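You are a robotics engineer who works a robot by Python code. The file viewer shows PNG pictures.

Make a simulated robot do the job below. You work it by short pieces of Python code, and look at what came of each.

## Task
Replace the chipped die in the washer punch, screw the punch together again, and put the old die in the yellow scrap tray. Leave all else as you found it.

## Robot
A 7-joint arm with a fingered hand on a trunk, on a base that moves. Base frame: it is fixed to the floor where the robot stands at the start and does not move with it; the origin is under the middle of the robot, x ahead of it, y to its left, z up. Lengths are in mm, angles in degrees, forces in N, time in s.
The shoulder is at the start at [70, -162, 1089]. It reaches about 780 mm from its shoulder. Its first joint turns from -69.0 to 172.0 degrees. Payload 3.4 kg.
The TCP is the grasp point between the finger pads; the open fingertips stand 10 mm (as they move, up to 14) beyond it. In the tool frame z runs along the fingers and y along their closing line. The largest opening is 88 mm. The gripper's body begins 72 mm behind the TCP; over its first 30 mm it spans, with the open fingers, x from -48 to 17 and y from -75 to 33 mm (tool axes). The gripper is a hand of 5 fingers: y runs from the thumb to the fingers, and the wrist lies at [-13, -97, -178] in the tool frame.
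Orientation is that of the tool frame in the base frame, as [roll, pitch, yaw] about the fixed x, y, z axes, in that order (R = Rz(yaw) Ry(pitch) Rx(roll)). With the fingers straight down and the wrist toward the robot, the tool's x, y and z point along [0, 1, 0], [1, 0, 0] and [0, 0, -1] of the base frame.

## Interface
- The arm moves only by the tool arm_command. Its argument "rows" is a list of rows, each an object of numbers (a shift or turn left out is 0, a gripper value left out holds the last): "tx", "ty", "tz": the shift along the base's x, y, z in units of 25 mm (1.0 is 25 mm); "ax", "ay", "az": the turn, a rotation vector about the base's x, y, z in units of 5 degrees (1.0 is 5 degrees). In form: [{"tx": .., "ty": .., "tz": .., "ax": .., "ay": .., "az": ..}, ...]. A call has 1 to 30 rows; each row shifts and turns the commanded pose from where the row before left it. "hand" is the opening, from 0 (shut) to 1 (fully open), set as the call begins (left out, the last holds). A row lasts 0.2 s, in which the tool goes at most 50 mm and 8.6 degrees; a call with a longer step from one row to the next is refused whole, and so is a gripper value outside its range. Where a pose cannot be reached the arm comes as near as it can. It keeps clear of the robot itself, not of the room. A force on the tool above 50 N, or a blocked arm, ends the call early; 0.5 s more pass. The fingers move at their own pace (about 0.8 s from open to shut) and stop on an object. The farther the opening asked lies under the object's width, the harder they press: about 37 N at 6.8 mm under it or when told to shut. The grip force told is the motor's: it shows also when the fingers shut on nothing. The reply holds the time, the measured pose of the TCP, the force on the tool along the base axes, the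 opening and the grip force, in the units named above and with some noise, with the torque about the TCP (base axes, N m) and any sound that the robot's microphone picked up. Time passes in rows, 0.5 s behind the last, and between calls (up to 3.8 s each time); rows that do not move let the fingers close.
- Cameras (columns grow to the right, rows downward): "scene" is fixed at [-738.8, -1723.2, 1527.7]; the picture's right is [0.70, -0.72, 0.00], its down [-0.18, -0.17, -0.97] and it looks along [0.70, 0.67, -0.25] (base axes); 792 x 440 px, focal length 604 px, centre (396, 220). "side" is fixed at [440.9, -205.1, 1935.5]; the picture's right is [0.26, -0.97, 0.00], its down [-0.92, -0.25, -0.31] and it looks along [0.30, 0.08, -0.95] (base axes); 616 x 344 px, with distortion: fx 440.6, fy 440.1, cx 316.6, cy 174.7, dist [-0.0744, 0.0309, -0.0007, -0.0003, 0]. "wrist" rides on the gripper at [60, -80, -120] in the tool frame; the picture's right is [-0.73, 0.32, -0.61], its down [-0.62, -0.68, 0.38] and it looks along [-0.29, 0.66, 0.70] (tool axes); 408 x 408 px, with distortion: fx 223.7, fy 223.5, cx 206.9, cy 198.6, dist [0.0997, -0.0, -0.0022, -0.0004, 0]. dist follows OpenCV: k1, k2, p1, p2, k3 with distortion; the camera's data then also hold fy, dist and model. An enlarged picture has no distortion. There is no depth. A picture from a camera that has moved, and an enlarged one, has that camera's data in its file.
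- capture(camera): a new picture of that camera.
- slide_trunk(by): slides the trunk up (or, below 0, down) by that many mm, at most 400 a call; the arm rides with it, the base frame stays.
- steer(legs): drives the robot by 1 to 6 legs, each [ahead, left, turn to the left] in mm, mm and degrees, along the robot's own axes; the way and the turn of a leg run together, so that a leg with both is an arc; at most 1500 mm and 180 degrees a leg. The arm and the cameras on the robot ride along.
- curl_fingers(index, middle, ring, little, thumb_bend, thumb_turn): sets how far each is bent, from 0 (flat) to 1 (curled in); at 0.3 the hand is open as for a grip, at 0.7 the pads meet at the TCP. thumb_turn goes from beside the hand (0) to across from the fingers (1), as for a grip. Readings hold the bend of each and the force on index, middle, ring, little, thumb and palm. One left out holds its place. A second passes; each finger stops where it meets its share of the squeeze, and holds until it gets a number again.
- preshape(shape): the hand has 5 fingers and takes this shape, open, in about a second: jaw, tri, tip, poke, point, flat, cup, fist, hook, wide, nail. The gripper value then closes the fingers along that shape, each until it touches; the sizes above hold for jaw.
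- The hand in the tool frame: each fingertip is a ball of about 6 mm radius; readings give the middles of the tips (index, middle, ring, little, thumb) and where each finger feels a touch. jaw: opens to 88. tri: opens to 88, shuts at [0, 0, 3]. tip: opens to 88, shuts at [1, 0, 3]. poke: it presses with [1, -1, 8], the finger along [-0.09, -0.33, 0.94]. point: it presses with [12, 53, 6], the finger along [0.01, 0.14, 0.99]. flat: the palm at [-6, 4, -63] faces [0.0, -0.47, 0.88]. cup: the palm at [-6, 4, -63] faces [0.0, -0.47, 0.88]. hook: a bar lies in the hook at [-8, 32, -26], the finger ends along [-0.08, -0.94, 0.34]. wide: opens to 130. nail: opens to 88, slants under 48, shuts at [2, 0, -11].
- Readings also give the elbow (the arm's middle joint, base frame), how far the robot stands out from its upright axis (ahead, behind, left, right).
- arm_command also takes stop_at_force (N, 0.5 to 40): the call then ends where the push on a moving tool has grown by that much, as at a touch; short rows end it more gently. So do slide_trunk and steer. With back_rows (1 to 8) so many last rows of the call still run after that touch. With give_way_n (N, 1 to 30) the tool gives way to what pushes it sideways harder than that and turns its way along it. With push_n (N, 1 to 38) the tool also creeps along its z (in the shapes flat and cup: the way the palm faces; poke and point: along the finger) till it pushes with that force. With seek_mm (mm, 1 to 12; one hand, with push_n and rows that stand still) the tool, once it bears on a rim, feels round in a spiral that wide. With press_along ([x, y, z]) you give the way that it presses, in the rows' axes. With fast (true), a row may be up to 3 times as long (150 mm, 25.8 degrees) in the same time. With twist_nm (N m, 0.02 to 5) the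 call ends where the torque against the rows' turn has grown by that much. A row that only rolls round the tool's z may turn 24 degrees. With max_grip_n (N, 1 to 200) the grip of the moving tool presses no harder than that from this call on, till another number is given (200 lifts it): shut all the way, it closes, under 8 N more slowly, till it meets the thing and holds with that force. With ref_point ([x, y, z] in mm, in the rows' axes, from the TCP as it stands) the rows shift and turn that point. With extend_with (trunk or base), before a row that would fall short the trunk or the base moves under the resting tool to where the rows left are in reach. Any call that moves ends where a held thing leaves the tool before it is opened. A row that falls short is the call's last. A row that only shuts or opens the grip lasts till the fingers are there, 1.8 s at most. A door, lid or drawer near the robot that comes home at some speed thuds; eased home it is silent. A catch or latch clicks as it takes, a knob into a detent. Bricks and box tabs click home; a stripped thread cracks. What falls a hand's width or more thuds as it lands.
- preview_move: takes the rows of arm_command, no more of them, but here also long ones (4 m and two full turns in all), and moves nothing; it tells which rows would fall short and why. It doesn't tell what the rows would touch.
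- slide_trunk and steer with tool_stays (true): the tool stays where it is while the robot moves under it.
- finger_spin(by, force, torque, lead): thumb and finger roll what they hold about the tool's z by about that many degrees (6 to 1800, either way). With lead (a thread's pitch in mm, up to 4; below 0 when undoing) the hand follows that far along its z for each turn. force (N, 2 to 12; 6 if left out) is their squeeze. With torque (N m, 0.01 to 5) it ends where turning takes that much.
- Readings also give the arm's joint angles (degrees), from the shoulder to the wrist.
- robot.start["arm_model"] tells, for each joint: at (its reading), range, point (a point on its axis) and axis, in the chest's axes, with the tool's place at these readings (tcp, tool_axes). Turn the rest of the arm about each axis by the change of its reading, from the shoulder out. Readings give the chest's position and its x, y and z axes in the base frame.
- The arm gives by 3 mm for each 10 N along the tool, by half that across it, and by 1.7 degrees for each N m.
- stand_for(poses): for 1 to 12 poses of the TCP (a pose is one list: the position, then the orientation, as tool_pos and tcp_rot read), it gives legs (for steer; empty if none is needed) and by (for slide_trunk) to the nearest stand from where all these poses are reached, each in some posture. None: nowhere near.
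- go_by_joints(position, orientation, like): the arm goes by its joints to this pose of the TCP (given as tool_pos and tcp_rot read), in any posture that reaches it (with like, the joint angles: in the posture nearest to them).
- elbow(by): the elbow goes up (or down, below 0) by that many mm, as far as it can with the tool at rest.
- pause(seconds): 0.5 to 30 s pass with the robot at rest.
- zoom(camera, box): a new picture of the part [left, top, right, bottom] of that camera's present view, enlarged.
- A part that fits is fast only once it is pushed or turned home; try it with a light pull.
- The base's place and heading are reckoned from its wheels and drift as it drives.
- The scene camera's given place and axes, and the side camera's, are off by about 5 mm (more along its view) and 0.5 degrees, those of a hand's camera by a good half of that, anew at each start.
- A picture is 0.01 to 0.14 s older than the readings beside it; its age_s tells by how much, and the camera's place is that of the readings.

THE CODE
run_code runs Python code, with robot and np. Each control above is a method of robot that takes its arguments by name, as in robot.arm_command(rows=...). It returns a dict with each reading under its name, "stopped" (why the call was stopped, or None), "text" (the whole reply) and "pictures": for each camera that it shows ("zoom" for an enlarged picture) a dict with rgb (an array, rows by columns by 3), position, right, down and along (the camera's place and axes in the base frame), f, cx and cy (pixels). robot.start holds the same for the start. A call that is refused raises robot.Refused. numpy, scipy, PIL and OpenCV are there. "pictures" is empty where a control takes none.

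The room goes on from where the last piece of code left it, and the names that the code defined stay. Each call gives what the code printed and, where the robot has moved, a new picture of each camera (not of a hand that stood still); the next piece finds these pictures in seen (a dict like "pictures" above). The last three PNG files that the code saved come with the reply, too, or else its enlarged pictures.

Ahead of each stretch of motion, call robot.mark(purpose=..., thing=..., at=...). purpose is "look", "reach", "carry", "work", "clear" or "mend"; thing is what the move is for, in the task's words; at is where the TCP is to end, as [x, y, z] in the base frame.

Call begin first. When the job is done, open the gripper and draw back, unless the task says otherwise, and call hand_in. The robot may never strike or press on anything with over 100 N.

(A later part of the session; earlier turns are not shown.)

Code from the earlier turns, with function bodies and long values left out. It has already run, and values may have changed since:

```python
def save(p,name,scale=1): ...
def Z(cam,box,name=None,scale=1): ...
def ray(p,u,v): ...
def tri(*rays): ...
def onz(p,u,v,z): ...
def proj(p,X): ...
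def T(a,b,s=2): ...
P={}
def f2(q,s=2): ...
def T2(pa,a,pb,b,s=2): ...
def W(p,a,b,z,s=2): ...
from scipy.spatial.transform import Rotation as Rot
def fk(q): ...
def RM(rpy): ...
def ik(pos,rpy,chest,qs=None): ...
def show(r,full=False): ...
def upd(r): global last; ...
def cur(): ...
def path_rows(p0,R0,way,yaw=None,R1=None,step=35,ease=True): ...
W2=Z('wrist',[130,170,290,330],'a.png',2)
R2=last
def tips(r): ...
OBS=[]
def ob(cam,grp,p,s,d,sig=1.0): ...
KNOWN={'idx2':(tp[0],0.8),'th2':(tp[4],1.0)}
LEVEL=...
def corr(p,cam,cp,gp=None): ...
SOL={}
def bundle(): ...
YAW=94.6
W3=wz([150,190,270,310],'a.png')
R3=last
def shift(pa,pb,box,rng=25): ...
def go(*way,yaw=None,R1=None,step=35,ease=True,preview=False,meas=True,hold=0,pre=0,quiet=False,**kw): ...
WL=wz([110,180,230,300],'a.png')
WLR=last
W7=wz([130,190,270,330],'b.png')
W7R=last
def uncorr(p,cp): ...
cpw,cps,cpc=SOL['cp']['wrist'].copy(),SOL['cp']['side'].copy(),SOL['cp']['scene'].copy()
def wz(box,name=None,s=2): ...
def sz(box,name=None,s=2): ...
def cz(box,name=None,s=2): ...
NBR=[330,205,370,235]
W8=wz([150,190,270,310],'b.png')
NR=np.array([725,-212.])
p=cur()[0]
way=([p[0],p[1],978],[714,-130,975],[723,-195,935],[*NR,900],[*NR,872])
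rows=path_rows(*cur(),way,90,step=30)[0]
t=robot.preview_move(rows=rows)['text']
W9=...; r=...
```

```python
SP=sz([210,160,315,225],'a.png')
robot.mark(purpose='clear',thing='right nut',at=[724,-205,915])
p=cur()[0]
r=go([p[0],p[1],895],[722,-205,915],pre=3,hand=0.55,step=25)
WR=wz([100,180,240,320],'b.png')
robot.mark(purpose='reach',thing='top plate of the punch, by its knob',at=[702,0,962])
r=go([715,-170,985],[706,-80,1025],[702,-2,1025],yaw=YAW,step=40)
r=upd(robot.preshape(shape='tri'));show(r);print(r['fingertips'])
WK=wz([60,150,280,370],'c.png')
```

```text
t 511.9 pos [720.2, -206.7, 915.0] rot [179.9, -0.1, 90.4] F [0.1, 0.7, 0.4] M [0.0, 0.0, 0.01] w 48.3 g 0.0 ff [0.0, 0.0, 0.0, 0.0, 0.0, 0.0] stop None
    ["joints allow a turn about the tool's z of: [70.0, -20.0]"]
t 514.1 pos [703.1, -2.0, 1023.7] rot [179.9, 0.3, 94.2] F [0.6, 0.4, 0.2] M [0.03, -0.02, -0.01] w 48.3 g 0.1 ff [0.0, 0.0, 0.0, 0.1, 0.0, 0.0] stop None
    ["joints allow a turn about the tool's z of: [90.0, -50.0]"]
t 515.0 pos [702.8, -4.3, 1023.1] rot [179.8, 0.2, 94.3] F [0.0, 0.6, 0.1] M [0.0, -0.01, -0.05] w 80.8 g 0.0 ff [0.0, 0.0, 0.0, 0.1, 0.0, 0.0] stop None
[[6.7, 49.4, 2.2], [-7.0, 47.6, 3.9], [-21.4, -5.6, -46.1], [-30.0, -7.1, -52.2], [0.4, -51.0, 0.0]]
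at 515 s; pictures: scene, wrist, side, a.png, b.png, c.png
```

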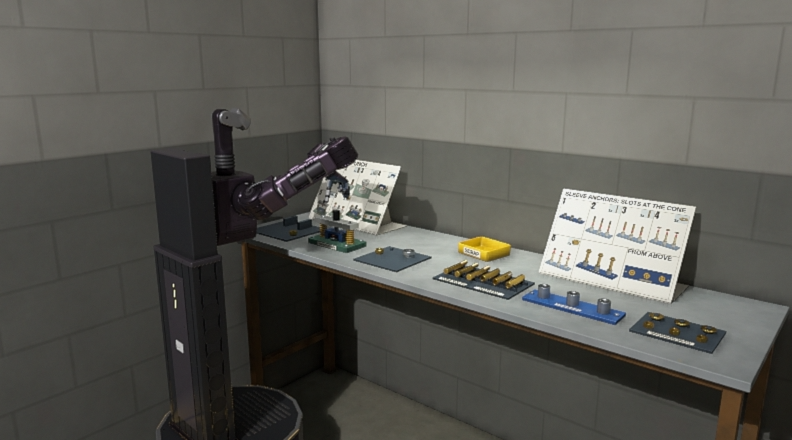

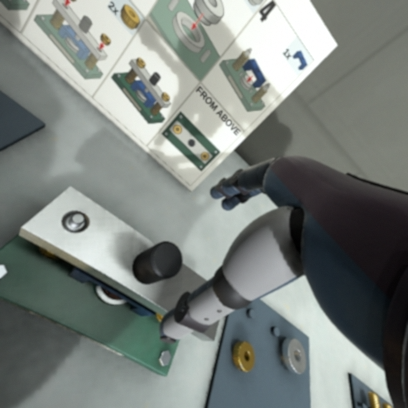

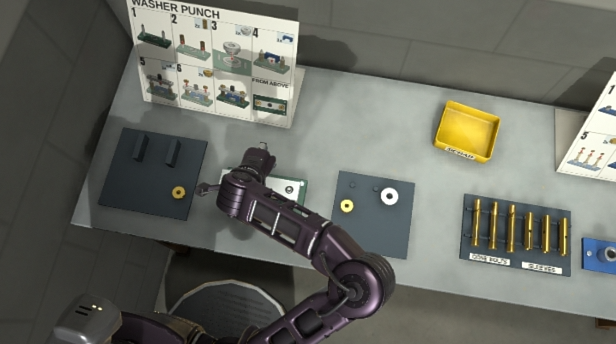

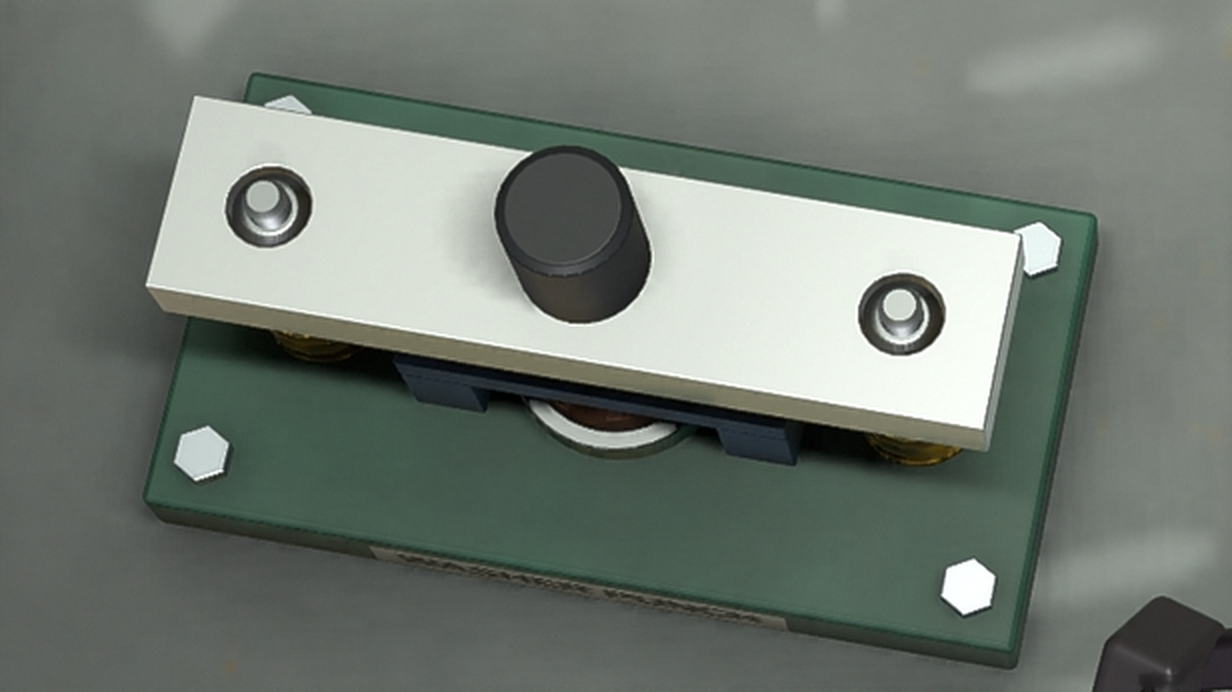

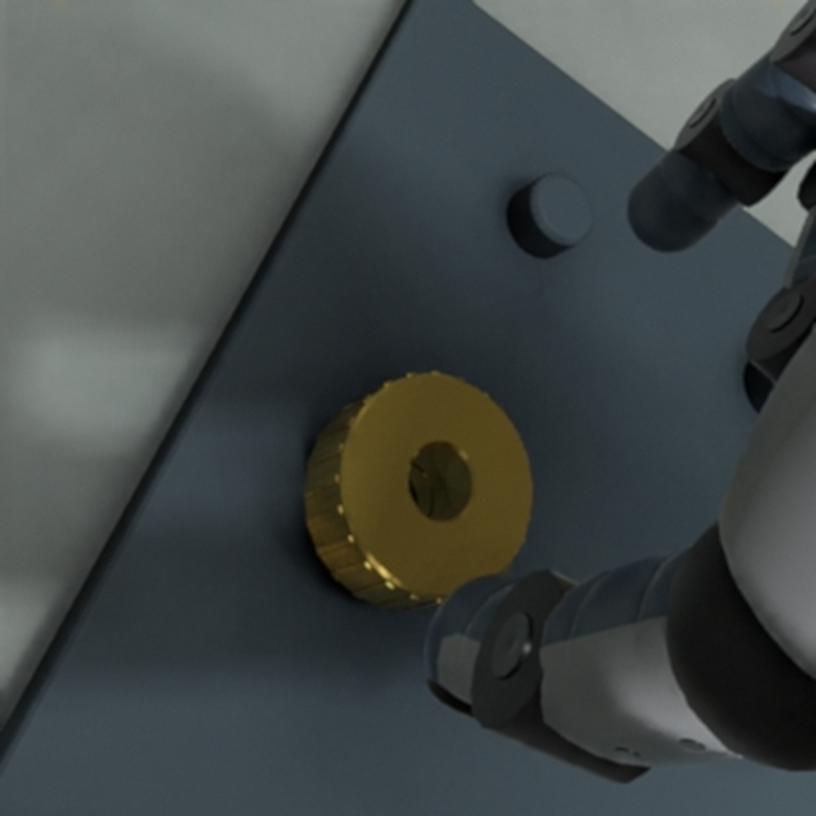

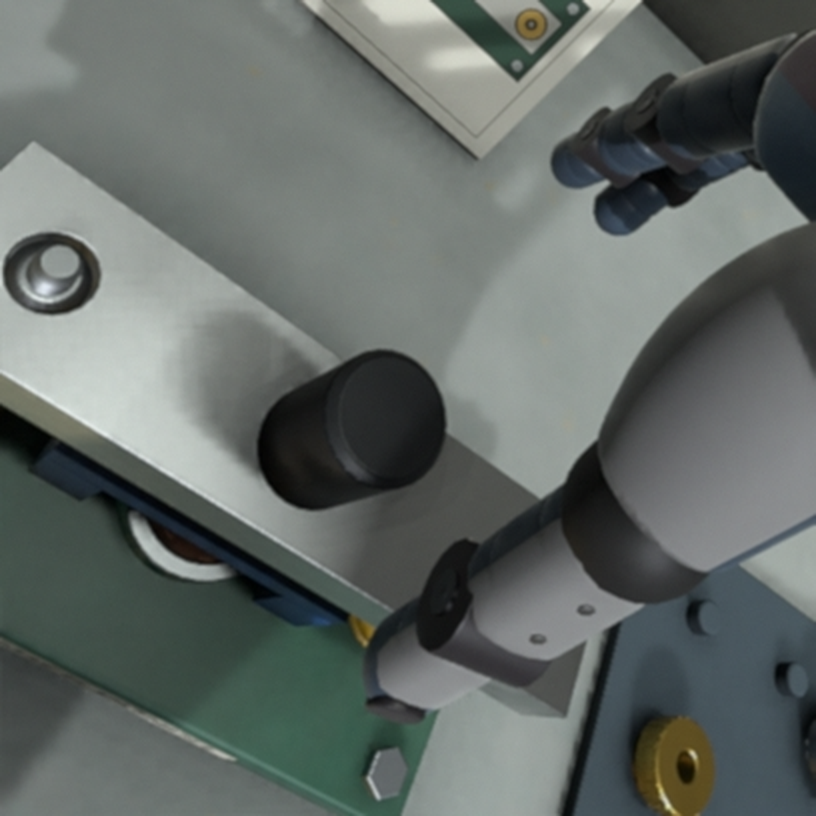

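```python
ob('wrist','wk',WK['raw'],2,{'knob':(391,414),'studL':(60,263),'boltFR':(388,772),'plateBLtop':(34,142),'nutRm':(688,767),'plateFRtop':(565,717)})
ob('side','s',SP['raw'],2,{'studL':(263,196),'studR':(899,304),'holeL':(269,206),'holeR':(902,313)})
ob('wrist','wk',WK['raw'],2,{'holeL':(52,273)})
ob('wrist','wr',WR['raw'],2,{'nutRm':(440,481),'peg1':(562,210)},1.5)
print('holeL',onz(SP,*f2((269,206)),939.8),'holeR',onz(SP,*f2((902,313)),939.8),'d',W(SP,(226,206),(312,206),939.8))
print('knob',onz(WK,*f2((391,414)),976.7),'stud',tri(ray(WK,*f2((60,263))),ray(SP,*f2((263,196)))))
OBS[:]=[o for o in OBS if o[3] not in('studR','holeR')]
r=go([702,-0.3,990],[702,-0.3,963],yaw=YAW,step=22,hand=0.5);print(r['fingertips'])
```

```text
holeL [695.6  71.1 939.8] holeR [707.7 -71.9 939.8] d 19.13888956593068
knob [702.7  -0.1 976.7] stud (array([695.9,  71.3, 946.6]), [np.float64(0.12312168094619494), np.float64(0.12312168094619412)])
t 516.5 pos [703.9, 2.5, 966.2] rot [-179.8, -0.2, 94.8] F [-0.3, -0.7, 0.3] M [-0.02, -0.02, 0.01] w 41.2 g 0.1 ff [0.0, 0.1, 0.0, 0.0, 0.0, 0.1] stop None
    ["joints allow a turn about the tool's z of: [100.0, -50.0]"]
[[6.5, 26.3, 3.4], [-8.7, 27.0, 3.9], [-21.3, -5.9, -47.1], [-30.4, -7.6, -53.2], [0.5, -26.6, 2.6]]
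at 517 s; pictures: scene, wrist, side
```

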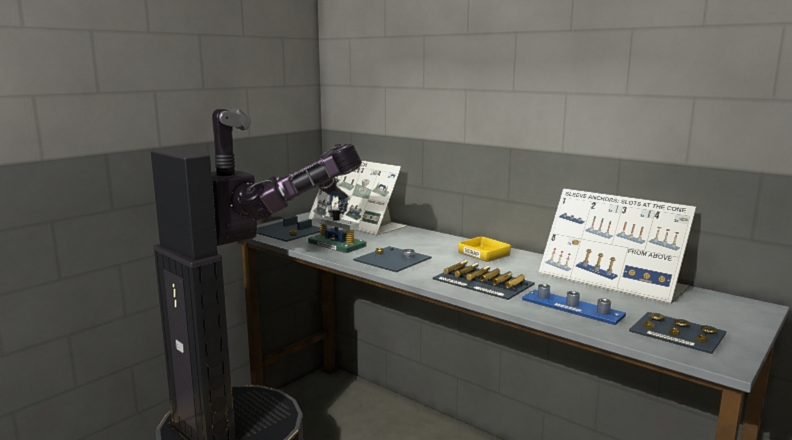

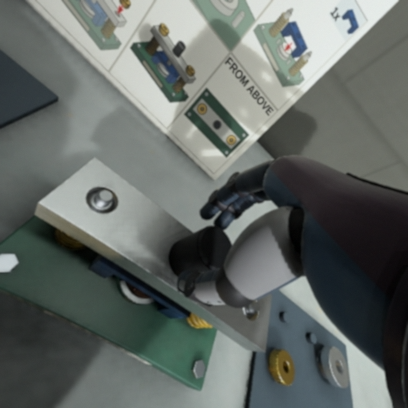

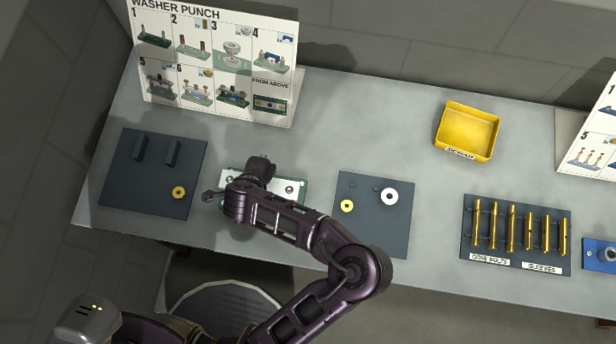

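```python
for i in range(5):
    r=robot.capture(camera='wrist');print(r.get('time_s'),r.get('tool_pos'),r.get('tcp_rot'),r['pictures']['wrist']['position'],r.get('chest position'))
print(r['text'])
```

```text
None None None [ 620.8   53.  1086.1] None
None None None [ 620.8   53.  1086.1] None
None None None [ 620.8   53.  1086.1] None
None None None [ 620.8   53.  1086.1] None
None None None [ 620.8   53.  1086.1] None
taken
at 517 s; pictures: none, as the robot has not moved
```

```python
r=go([702.2,0.3,963],yaw=YAW,hand=0.0,max_grip_n=22,hold=6);print(r['fingertips'])
WG=wz([60,150,280,370],'a.png');CG=cz([300,190,375,256],'b.png',1.5)
```

```text
t 518.5 pos [701.1, 1.0, 961.5] rot [179.9, 0.1, 94.3] F [-0.4, 0.0, 0.5] M [0.03, 0.04, -0.04] w 20.2 g 15.4 ff [9.7, 10.8, 0.0, 0.0, 19.3, 0.0] stop None
    ['mean force: [-0.61, 0.03, 0.17]', 'touch: [[5.9, 14.0, 3.4], [-6.0, 13.6, 2.3], -, -, [0.4, -14.7, 2.1]]', "joints allow a turn about the tool's z of: [100.0, -50.0]"]
[[8.4, 15.9, 2.8], [-6.3, 15.6, 2.9], [-20.8, -6.9, -52.6], [-30.2, -6.4, -57.2], [0.1, -19.7, 1.5]]
at 518 s; pictures: scene, wrist, side, a.png, b.png
```

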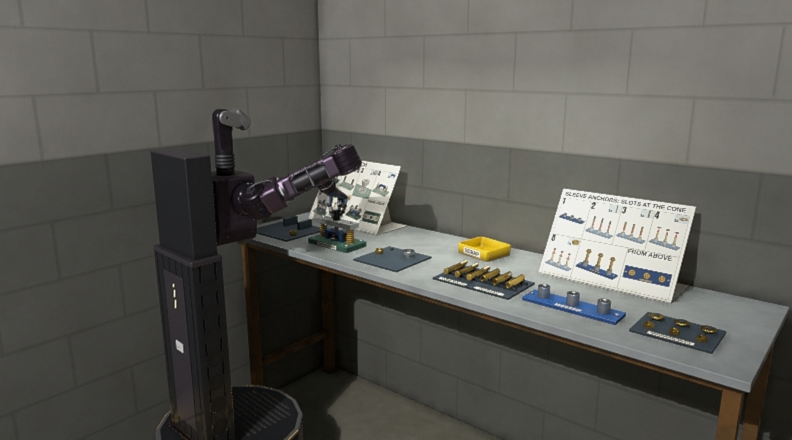

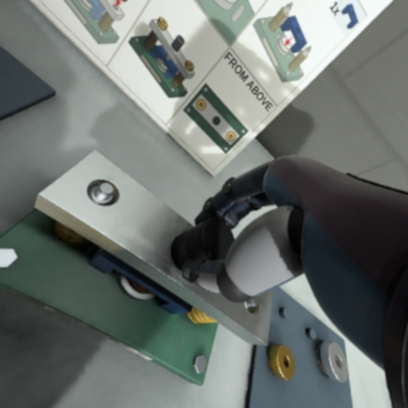

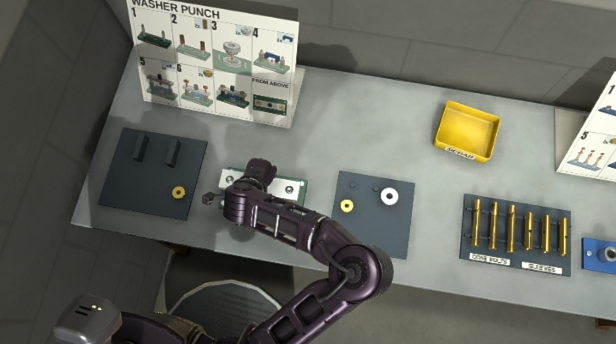

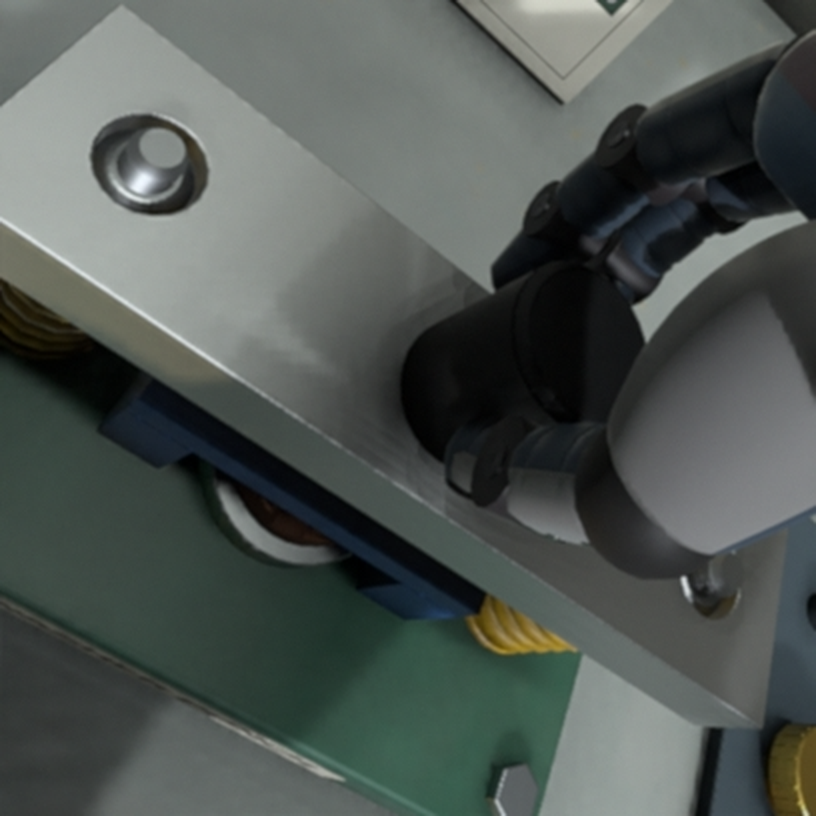

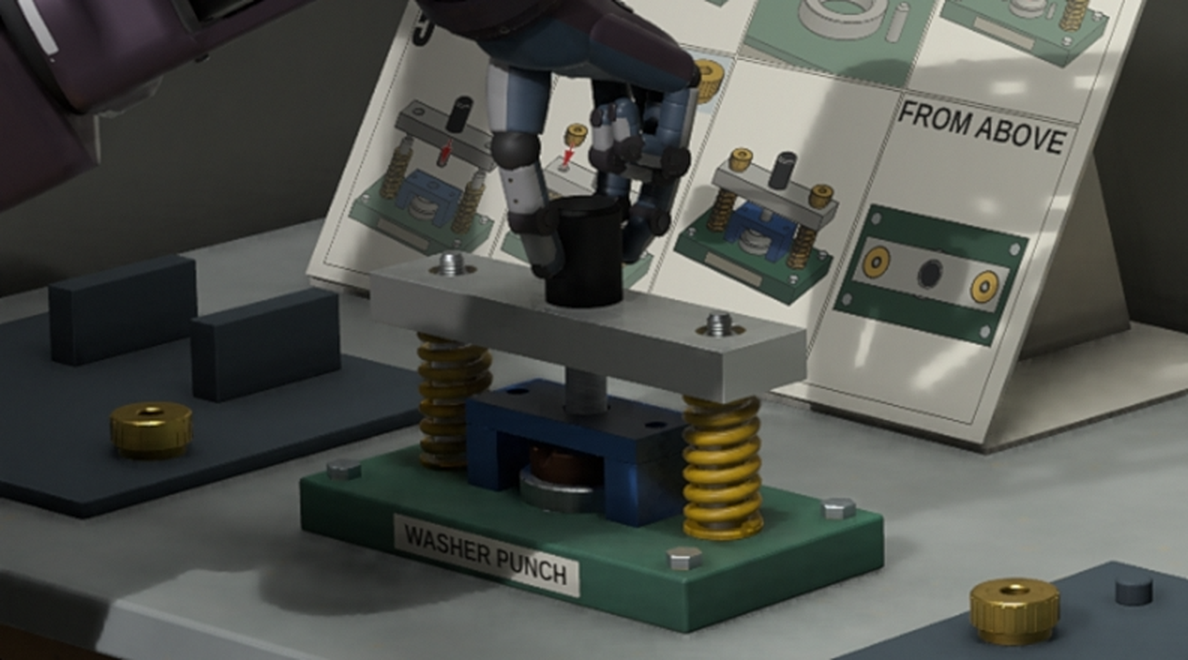

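```python
np.set_printoptions(precision=2,suppress=True)
L=[(robot.start['pictures']['wrist'],robot.start),(W2,R2),(uncorr(W3,cpw),R3),(uncorr(W7,cpw),W7R),(uncorr(WL,cpw),WLR),(W8['raw'],W8['r']),(W9['raw'],W9['r']),(WR['raw'],WR['r']),(WK['raw'],WK['r']),(WG['raw'],WG['r'])]
Ms=[];Ts=[]
for p,r in L:
    A=np.array([p['right'],p['down'],p['along']]).T;R=RM(r['tcp_rot'])
    Ms.append(R.T@A);Ts.append(R.T@(p['position']-np.array(r['tool_pos'])))
Mm=Rot.from_matrix(Ms).mean()
for M,t in zip(Ms,Ts): print(t,(Rot.from_matrix(M)*Mm.inv()).as_rotvec(degrees=True))
print(np.mean(Ts,0),Mm.as_matrix().T)
```

```text
[  59.51  -79.1  -120.6 ] [-0.03 -0.01  0.03]
[  58.6   -80.06 -118.97] [-0.04  0.05 -0.09]
[  60.14  -80.55 -120.06] [-0.06 -0.01  0.06]
[  59.76  -78.51 -118.58] [-0.05 -0.02  0.16]
[  61.    -80.91 -119.89] [ 0.08 -0.07 -0.04]
[  59.44  -79.7  -119.7 ] [ 0.    0.06 -0.09]
[  58.77  -79.59 -119.2 ] [ 0.02 -0.11 -0.08]
[  61.17  -79.57 -119.93] [ 0.04 -0.07 -0.01]
[  60.89  -78.71 -119.69] [ 0.08  0.04 -0.02]
[  57.93  -78.15 -121.14] [-0.05  0.14  0.08]
[  59.72  -79.48 -119.78] [[-0.73  0.32 -0.61]
 [-0.62 -0.68  0.38]
 [-0.29  0.66  0.7 ]]
at 518 s; pictures: none, as the robot has not moved
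```

```python
MOUNT=Mm.as_matrix();MPOS=np.array([60,-80,-120.])
def tcp_pic(p):
    A=np.array([p['right'],p['down'],p['along']]).T;R=Rot.from_matrix(A@MOUNT.T).as_matrix()
    return np.array(p['position'])-R@MPOS,R
def cur():
    return tcp_pic(robot.capture(camera='wrist')['pictures']['wrist'])
def rpy(R): return Rot.from_matrix(R).as_euler('xyz',degrees=True)
for p,r in L: print(tcp_pic(p)[0],rpy(tcp_pic(p)[1]),r['tool_pos'])
def tipsp(p,r):
    o,R=tcp_pic(p);return np.array([o+R@np.array(t) for t in r['fingertips']])
KNOWN['idx2']=(tipsp(W2,R2)[0],0.5);KNOWN['th2']=(tipsp(W2,R2)[4],0.7)
KNOWN['idx3']=(tipsp(L[2][0],R3)[0],0.5);KNOWN['idx7']=(tipsp(L[3][0],W7R)[0],0.5)
ob('wrist','wg',WG['raw'],2,{'studL':(162,149),'holeL':(150,164),'plateBLtop':(122,5),'plateFRtop':(762,727)},1.5)
ob('scene','c',CG['raw'],1.5,{'nutLm':(151,411),'nutRm':(1015,589)})
LEVEL.append(['holeL','plateFLtop'])
bundle();X=SOL['X']
print(cur())
```

```text
[ 316.74  107.25 1083.35] [179.97  -0.09  89.97] [315.8, 107.8, 1082.7]
[ 691.63   65.55 1021.49] [-179.94    0.35   95.39] [691.4, 66.7, 1022.5]
[696.12  71.38 952.16] [-179.76   -0.39   94.74] [696.6, 71.4, 952.0]
[711.27 -72.   979.97] [-179.95    0.32   94.24] [709.8, -71.6, 981.3]
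[641.59 209.34 902.55] [-179.92   -0.13   94.84] [642.7, 208.5, 902.7]
[708.45 -71.49 964.03] [-179.69    0.24  107.28] [708.0, -71.3, 964.4]
[ 724.54 -213.95  860.57] [-179.98    0.01   90.48] [724.1, -212.6, 861.3]
[ 720.56 -205.67  914.96] [179.94  -0.03  90.41] [720.2, -206.7, 915.0]
[ 703.86   -3.22 1022.63] [179.88   0.16  94.32] [702.8, -4.3, 1023.1]
[703.1   -0.74 962.56] [179.85  -0.04  94.22] [701.1, 1.0, 961.5]
wrist w1 r1FR [ 2.13 -0.08]
cost 23.954939497069315
{'side': [2.47, -0.89, 4.91, -0.09, 0.19, 0.25], 'scene': [0.3, -0.95, 5.23, -0.57, -0.17, 0.0], 'wrist': [-2.01, -2.5, 0.2, 0.16, -0.06, -0.13]}
{'w0': [0.32, -1.32, -0.0, -0.04, -0.01, 0.14], 'w1': [0.01, 0.02, -0.05, 0.05, 0.0, 0.03], 'w2': [0.06, 0.36, 0.03, 0.03, -0.09, -0.03], 'w3': [0.33, 0.13, 0.03, 0.02, -0.05, 0.04], 'w7': [-0.06, -0.2, 0.08, -0.04, 0.04, 0.03], 'wg': [-0.63, 0.01, -0.37, 0.02, 0.29, -0.01], 'wk': [-0.1, -0.04, 0.03, 0.0, 0.03, -0.06], 'wl': [0.01, -0.14, 0.06, -0.04, -0.01, -0.02], 'wr': [0.18, -0.0, 0.09, -0.01, -0.06, 0.03]}
blueFLbot [678.71  43.26 861.39] [0.94 0.79 1.05]
blueFRbot [686.88 -47.86 861.43] [0.89 0.68 1.03]
boltBL [736.71  94.16 865.51] [0.94 0.64 0.94]
boltBR [751.46 -89.11 865.45] [0.99 0.77 0.93]
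boltFL [652.88  87.13 865.52] [0.81 0.59 0.91]
boltFR [668.01 -95.77 865.52] [0.83 0.66 0.91]
die [ 774.59 -310.57  869.01] [1.1  1.03 1.04]
holeL [696.26  70.71 938.8 ] [0.82 0.59 0.87]
idx2 [ 724.16   68.93 1018.31] [0.45 0.42 0.44]
idx3 [725.01  74.15 949.72] [0.5  0.42 0.48]
idx7 [742.08 -70.2  976.77] [0.5  0.48 0.46]
knob [702.63  -0.86 975.61] [0.79 0.53 0.85]
matBL [ 815.67 -172.49  846.13] [1.09 0.85 1.07]
matBR [ 832.12 -370.05  846.16] [1.28 1.19 1.1 ]
nutL [696.28  70.54 956.04] [0.76 0.5  0.79]
nutLm [649.61 207.47 863.78] [0.89 0.67 1.05]
nutR [708.19 -72.4  956.08] [0.79 0.58 0.8 ]
nutRm [ 724.45 -212.7   864.51] [0.99 0.89 1.08]
peg1 [ 784.61 -214.21  854.93] [1.05 0.84 1.05]
peg2 [ 789.62 -273.8   854.93] [1.13 1.03 1.08]
plateBLtop [716.86  94.77 938.72] [0.79 0.51 0.81]
plateBRtop [732.33 -93.4  938.65] [0.86 0.64 0.82]
plateFLbot [671.41  91.35 920.49] [0.86 0.58 1.1 ]
plateFLtop [671.87  90.81 938.81] [0.76 0.52 0.8 ]
plateFRbot [687.24 -96.61 919.69] [0.89 0.74 0.97]
plateFRtop [687.47 -97.13 938.72] [0.81 0.67 0.8 ]
r1BR [773.7  343.2  879.95] [1.1  0.91 0.99]
r1FL [703.79 352.01 879.91] [1.04 0.88 0.98]
r1FR [705.54 337.24 879.89] [1.03 0.9  0.98]
r2BR [781.14 253.34 879.92] [1.02 0.79 0.97]
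r2FL [711.17 262.49 879.87] [0.96 0.75 0.97]
r2FR [712.89 247.58 879.86] [0.95 0.74 0.96]
r2FRb [712.59 247.41 847.52] [0.99 0.78 1.05]
studL [696.45  70.68 945.31] [1.09 0.67 2.15]
tBL [1071.79 -410.61  878.11] [2.95 2.24 1.62]
tBR [1057.46 -552.36  878.12] [2.99 2.34 1.62]
tFL [ 950.12 -398.1   878.1 ] [2.64 2.21 1.62]
tFR [ 935.16 -539.61  878.11] [2.66 2.24 1.62]
th2 [ 657.31   62.92 1018.07] [0.71 0.66 0.61]
(array([703.1 ,  -0.74, 962.56]), array([[-0.07,  1.  ,  0.  ],
       [ 1.  ,  0.07,  0.  ],
       [ 0.  ,  0.  , -1.  ]]))
at 518 s; pictures: none, as the robot has not moved
```

```python
PG=cur()
robot.mark(purpose='carry',thing='top plate to the rests on the left mat',at=[742,303,922])
r=go([PG[0][0],PG[0][1],1005],step=5,ease=False,stop_at_force=25,hold=3);print(r['fingertips'],cur()[0])
WG2=wz([60,150,280,370],'a.png');CG2=cz([300,180,375,246],'b.png',1.5)
```

```text
t 521.7 pos [702.8, -0.4, 1003.1] rot [179.9, 0.1, 94.3] F [-1.1, -0.5, -7.2] M [-0.03, 0.0, 0.03] w 18.8 g 21.5 ff [9.8, 10.4, 0.0, 0.0, 19.3, 0.0] stop None
    ['mean force: [-0.07, -0.02, -7.07]', 'touch: [[5.0, 12.8, 3.0], [-7.5, 13.0, 2.6], -, -, [-0.9, -15.4, 2.2]]', "joints allow a turn about the tool's z of: [90.0, -50.0]"]
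[[8.4, 15.9, 2.8], [-8.3, 16.5, 3.6], [-20.9, -4.0, -54.6], [-30.6, -4.4, -59.0], [-0.1, -17.7, 2.7]] [ 702.99   -1.89 1002.6 ]
at 522 s; pictures: scene, wrist, side, a.png, b.png
```

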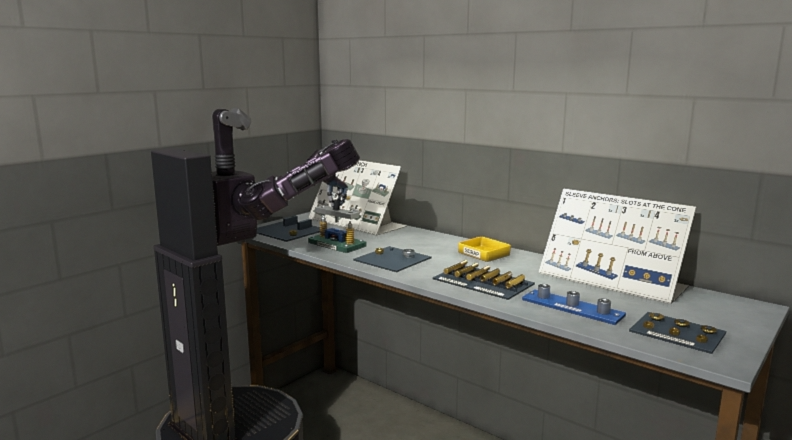

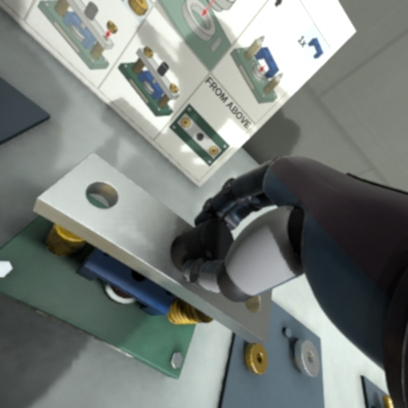

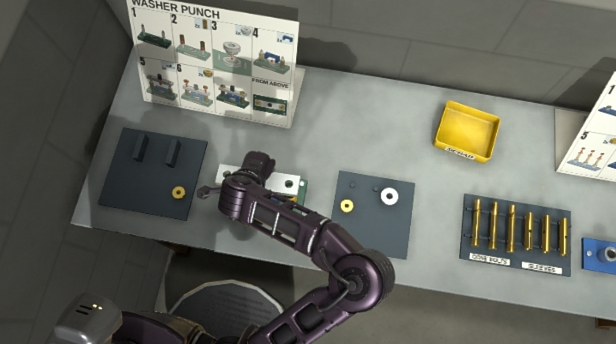

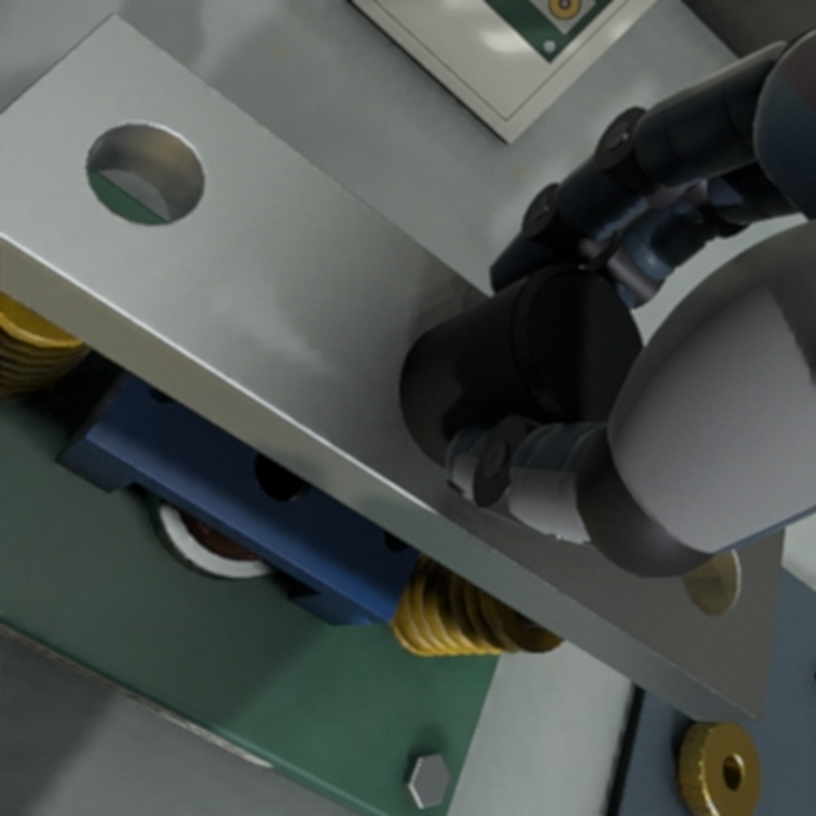

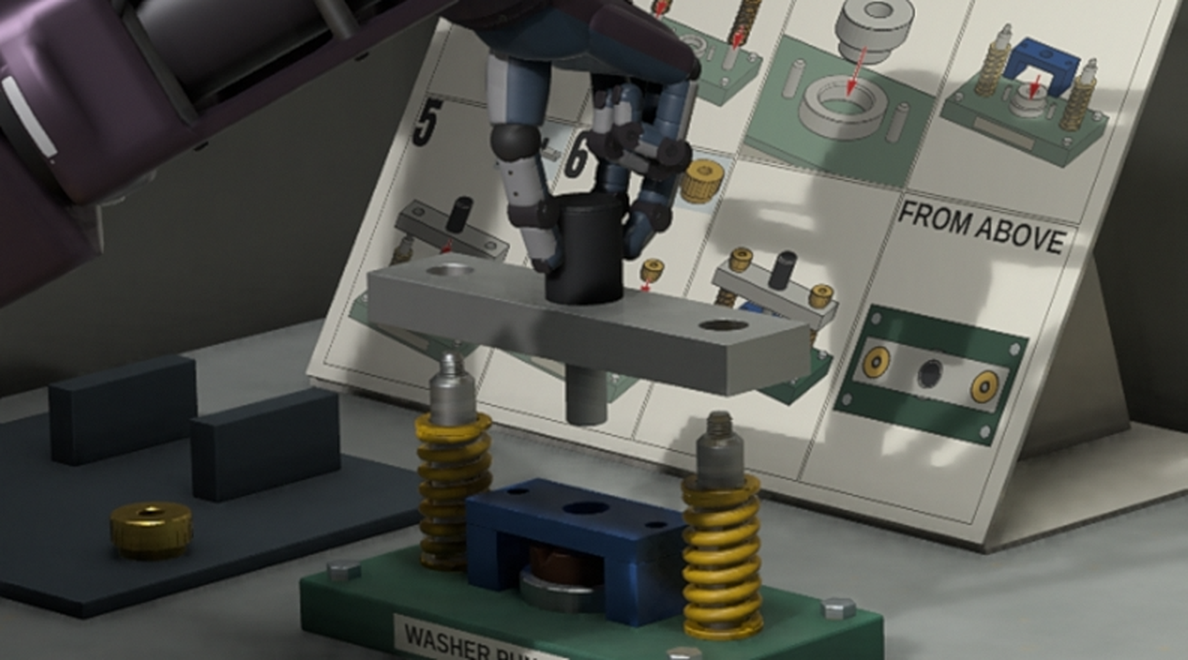

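```python
way=([703,0,1036],[712,80,1040],[735,250,1010],[742.8,303,975],[742.8,303,935])
rows=path_rows(*cur(),way,YAW,step=30)[0];t=robot.preview_move(rows=rows)['text'];print(t)
if t.startswith('every row'):
    r=go(*way,yaw=YAW,step=30);print(cur()[0])
    p=cur()[0]
    r=go([742.8,303,915],step=3,ease=False,stop_at_force=4.0);print(cur()[0])
    WP=wz([60,150,280,370],'a.png');CP=cz([255,195,335,250],'b.png',1.5)
```

```text
every row is in reach
fingertips at the last pose, as now bent (base frame): [[756.0, 315.0, 933.0], [757.0, 299.0, 933.0], [738.0, 284.0, 991.0], [739.0, 274.0, 995.0], [723.0, 304.0, 934.0]]
t 526.3 pos [741.3, 306.1, 934.3] rot [-179.8, 0.0, 94.8] F [-0.1, 0.1, -6.8] M [-0.01, 0.0, 0.02] w 18.7 g 21.8 ff [11.5, 10.8, 0.1, 0.0, 19.7, 0.1] stop None
    ['touch: [[6.1, 13.7, 3.4], [-7.8, 14.2, 2.9], -, -, [-1.0, -15.2, 1.3]]', "joints allow a turn about the tool's z of: [10.0, -60.0]"]
[741.87 304.48 934.56]
t 528.0 pos [740.5, 304.0, 926.1] rot [-179.8, 0.1, 94.7] F [0.8, -0.1, -5.2] M [0.03, -0.05, -0.01] w 18.8 g 22.2 ff [11.3, 11.5, 0.0, 0.0, 20.2, 0.1] stop stopped in row 6: the force on the tool changed by as much as was asked; the commanded pose now lies on the row's line, as far along as the tool got
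    ['touch: [[5.8, 12.0, 3.1], [-7.7, 13.0, 2.8], -, -, [-0.8, -15.2, 1.9]]', "joints allow a turn about the tool's z of: [10.0, -60.0]", "stopped in row 6: the force on the tool changed by as much as was asked; the commanded pose now lies on the row's line, as far along as the tool got"]
[741.28 303.92 925.25]
at 528 s; pictures: scene, wrist, side, a.png, b.png
```

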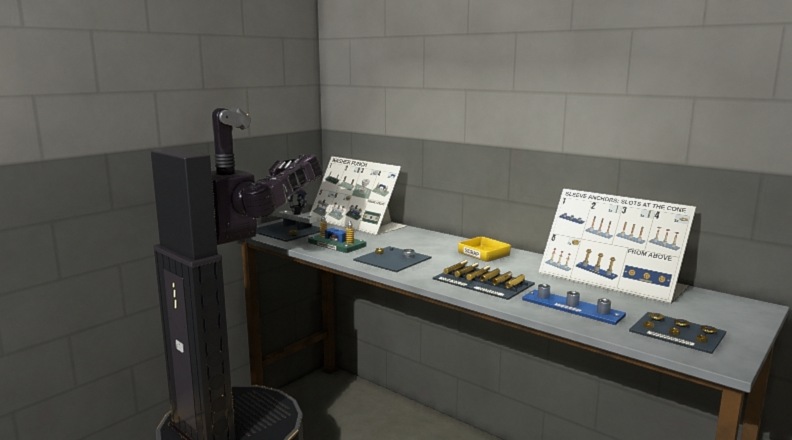

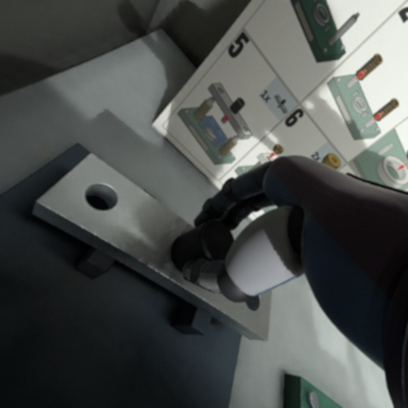

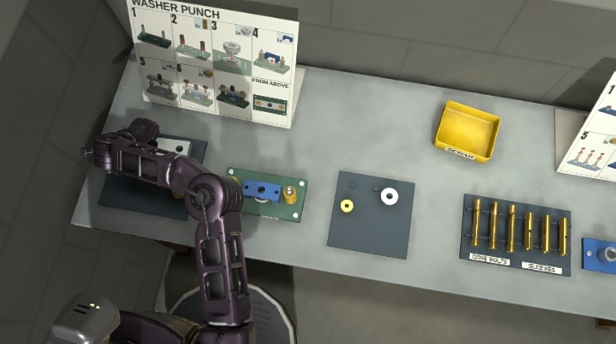

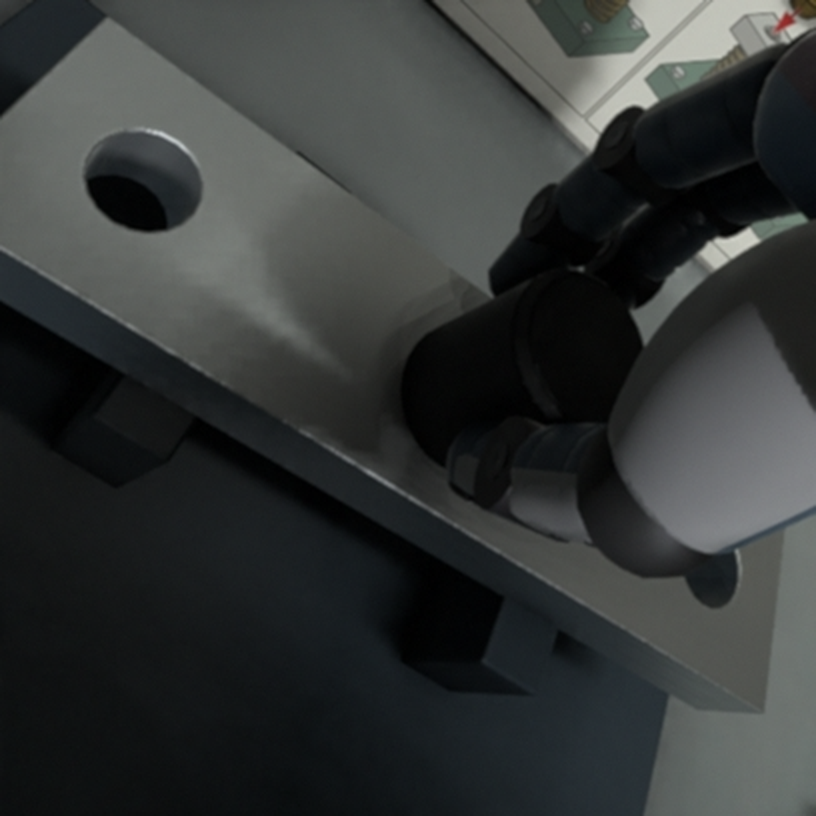

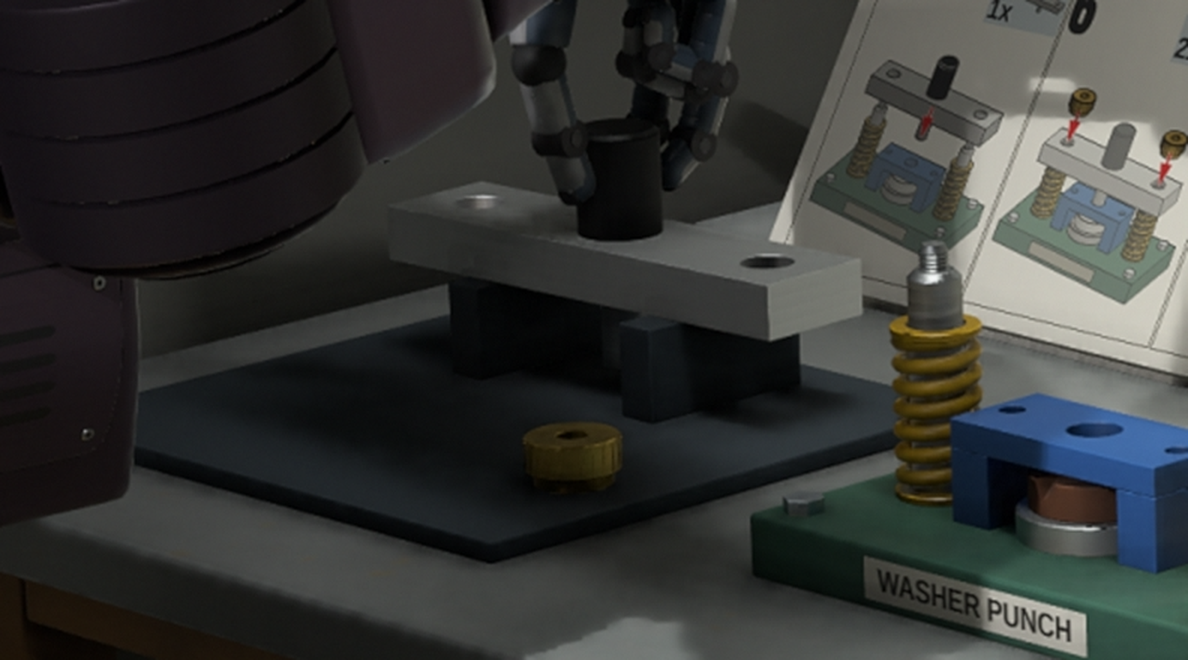

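```python
SB=sz([225,165,315,220],'a.png');CB=cz([305,210,370,255],'b.png')
```

```text
at 528 s; pictures: a.png, b.png
```

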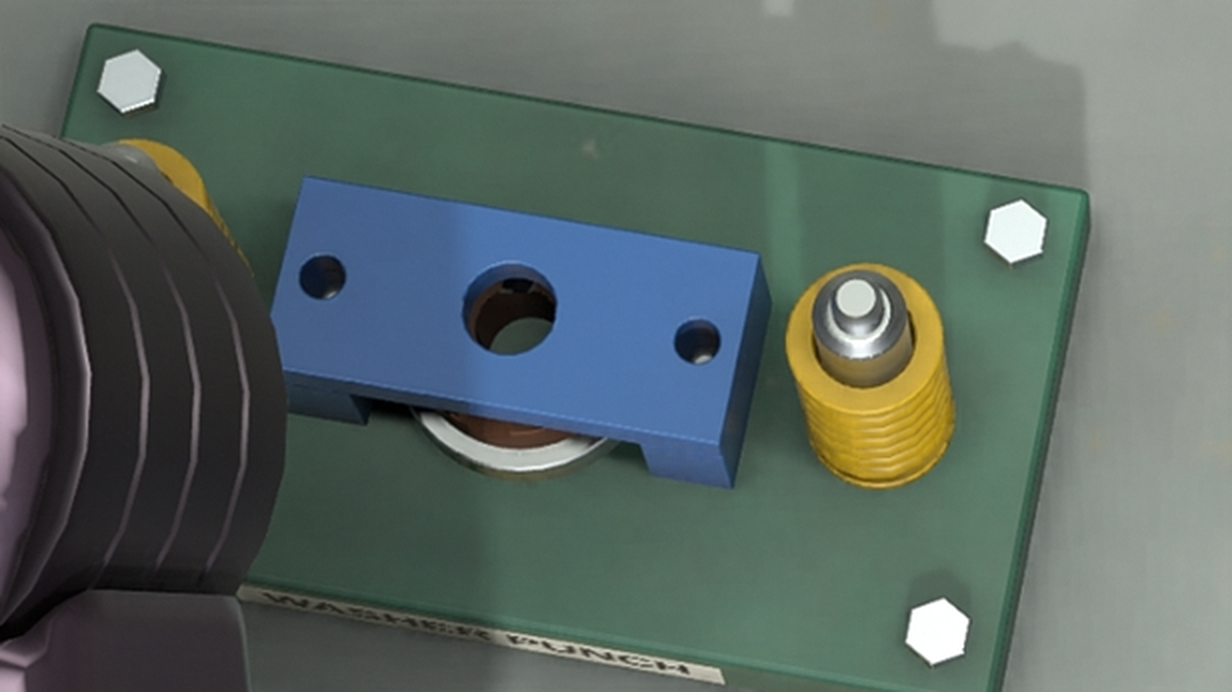

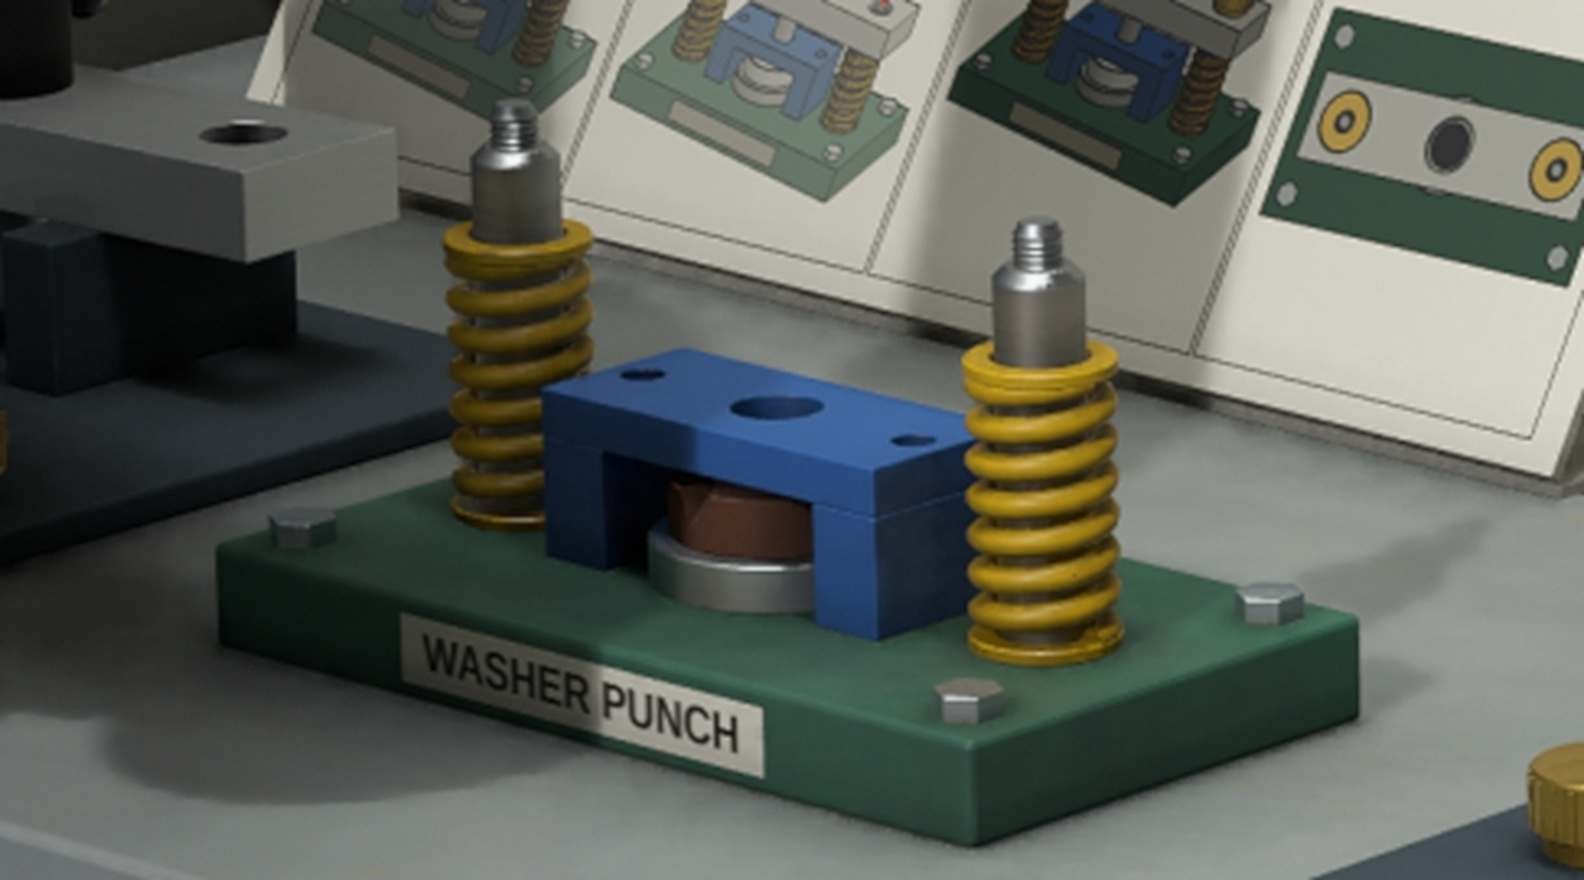

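```python
for k,a,b in [('sC',(510,308),(777,407)),('sL',(323,276),(642,374)),('sR',(698,342),(912,440)),('sBL',(305,177),(686,348)),('sFR',(719,444),(873,471)),('sFRb',(732,488),(878,640)),('studR',(855,297),(1037,220)),('boltBR',(1016,231),(1269,593)),('boltFR',(938,631),(969,690))]:
    Xx,e=T2(SB,a,CB,b);P[k]=Xx;print(k,Xx,np.round(e,1))
z=P['sC'][2]
print('BR',onz(SB,*f2((758,254)),z),'width',W(SB,(758,254),(719,444),z),'len',W(SB,(305,177),(758,254),z),'hole',W(SB,(462,308),(558,308),z),'dowel hole',W(SB,(675,342),(721,342),z),'post',W(SB,(813,315),(907,315),935),'spring',W(SB,(786,338),(944,338),920))
d=P['sL']-P['sR'];print(np.degrees(np.arctan2(d[1],d[0])),np.linalg.norm(d))
```

```text
sC [702.41  -0.9  895.6 ] [0. 0.]
sL [699.25  36.38 895.68] [0.1 0.1]
sR [705.01 -38.3  895.81] [0.1 0.1]
sBL [718.04  45.83 895.41] [0.2 0.2]
sFR [686.54 -48.01 895.33] [0. 0.]
sFRb [686.59 -47.95 861.33] [0.2 0.2]
studR [708.35 -72.27 945.62] [0.1 0.1]
boltBR [751.53 -88.94 865.37] [0.1 0.1]
boltFR [668.02 -95.96 865.71] [0.1 0.1]
BR [725.31 -44.63 895.6 ] width 38.99782810701526 len 90.87307986214903 hole 18.735388967998084 dowel hole 8.960571079202161 post 17.643978017774042 spring 30.06286556198654
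94.4101082268733 74.89833465606876
at 528 s; pictures: none, as the robot has not moved
```

```python
p=cur()[0]
robot.mark(purpose='clear',thing='top plate',at=[741,304,975])
rows=[{'tz':-1.2/25},{'tx':0.},{'tx':0.}]+path_rows(p-[0,0,1.2],cur()[1],[[p[0],p[1],975]],None,step=25)[0]
r=upd(robot.arm_command(rows=rows,hand=0.62));show(r)
WP2=wz([40,150,280,390],'a.png')
robot.mark(purpose='reach',thing='blue stripper of the punch',at=[702,-1,894])
r=go([730,220,995],[708,60,995],[702.5,0,975],[702.5,-0.9,930],yaw=YAW,step=40,hand=0.68);print(cur()[0],rpy(cur()[1]))
WS=wz([60,150,280,370],'b.png')
SP2=sz([110,120,205,180],'c.png')
```

```text
t 530.1 pos [741.9, 302.7, 976.7] rot [-179.8, 0.0, 94.8] F [0.9, 0.8, 0.3] M [-0.01, 0.0, -0.02] w 54.6 g 0.1 ff [0.0, 0.0, 0.0, 0.1, 0.0, 0.0] stop None
    ["joints allow a turn about the tool's z of: [10.0, -60.0]"]
t 533.7 pos [700.9, -0.1, 928.5] rot [-179.8, 0.0, 94.7] F [-0.1, 0.6, 0.4] M [0.03, -0.01, -0.04] w 58.0 g 0.1 ff [0.2, 0.0, 0.1, 0.0, 0.0, 0.0] stop None
    ["joints allow a turn about the tool's z of: [110.0, -50.0]"]
[702.33  -0.43 928.96] [-179.87    0.13   94.84]
at 534 s; pictures: scene, wrist, side, a.png, b.png, c.png
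```

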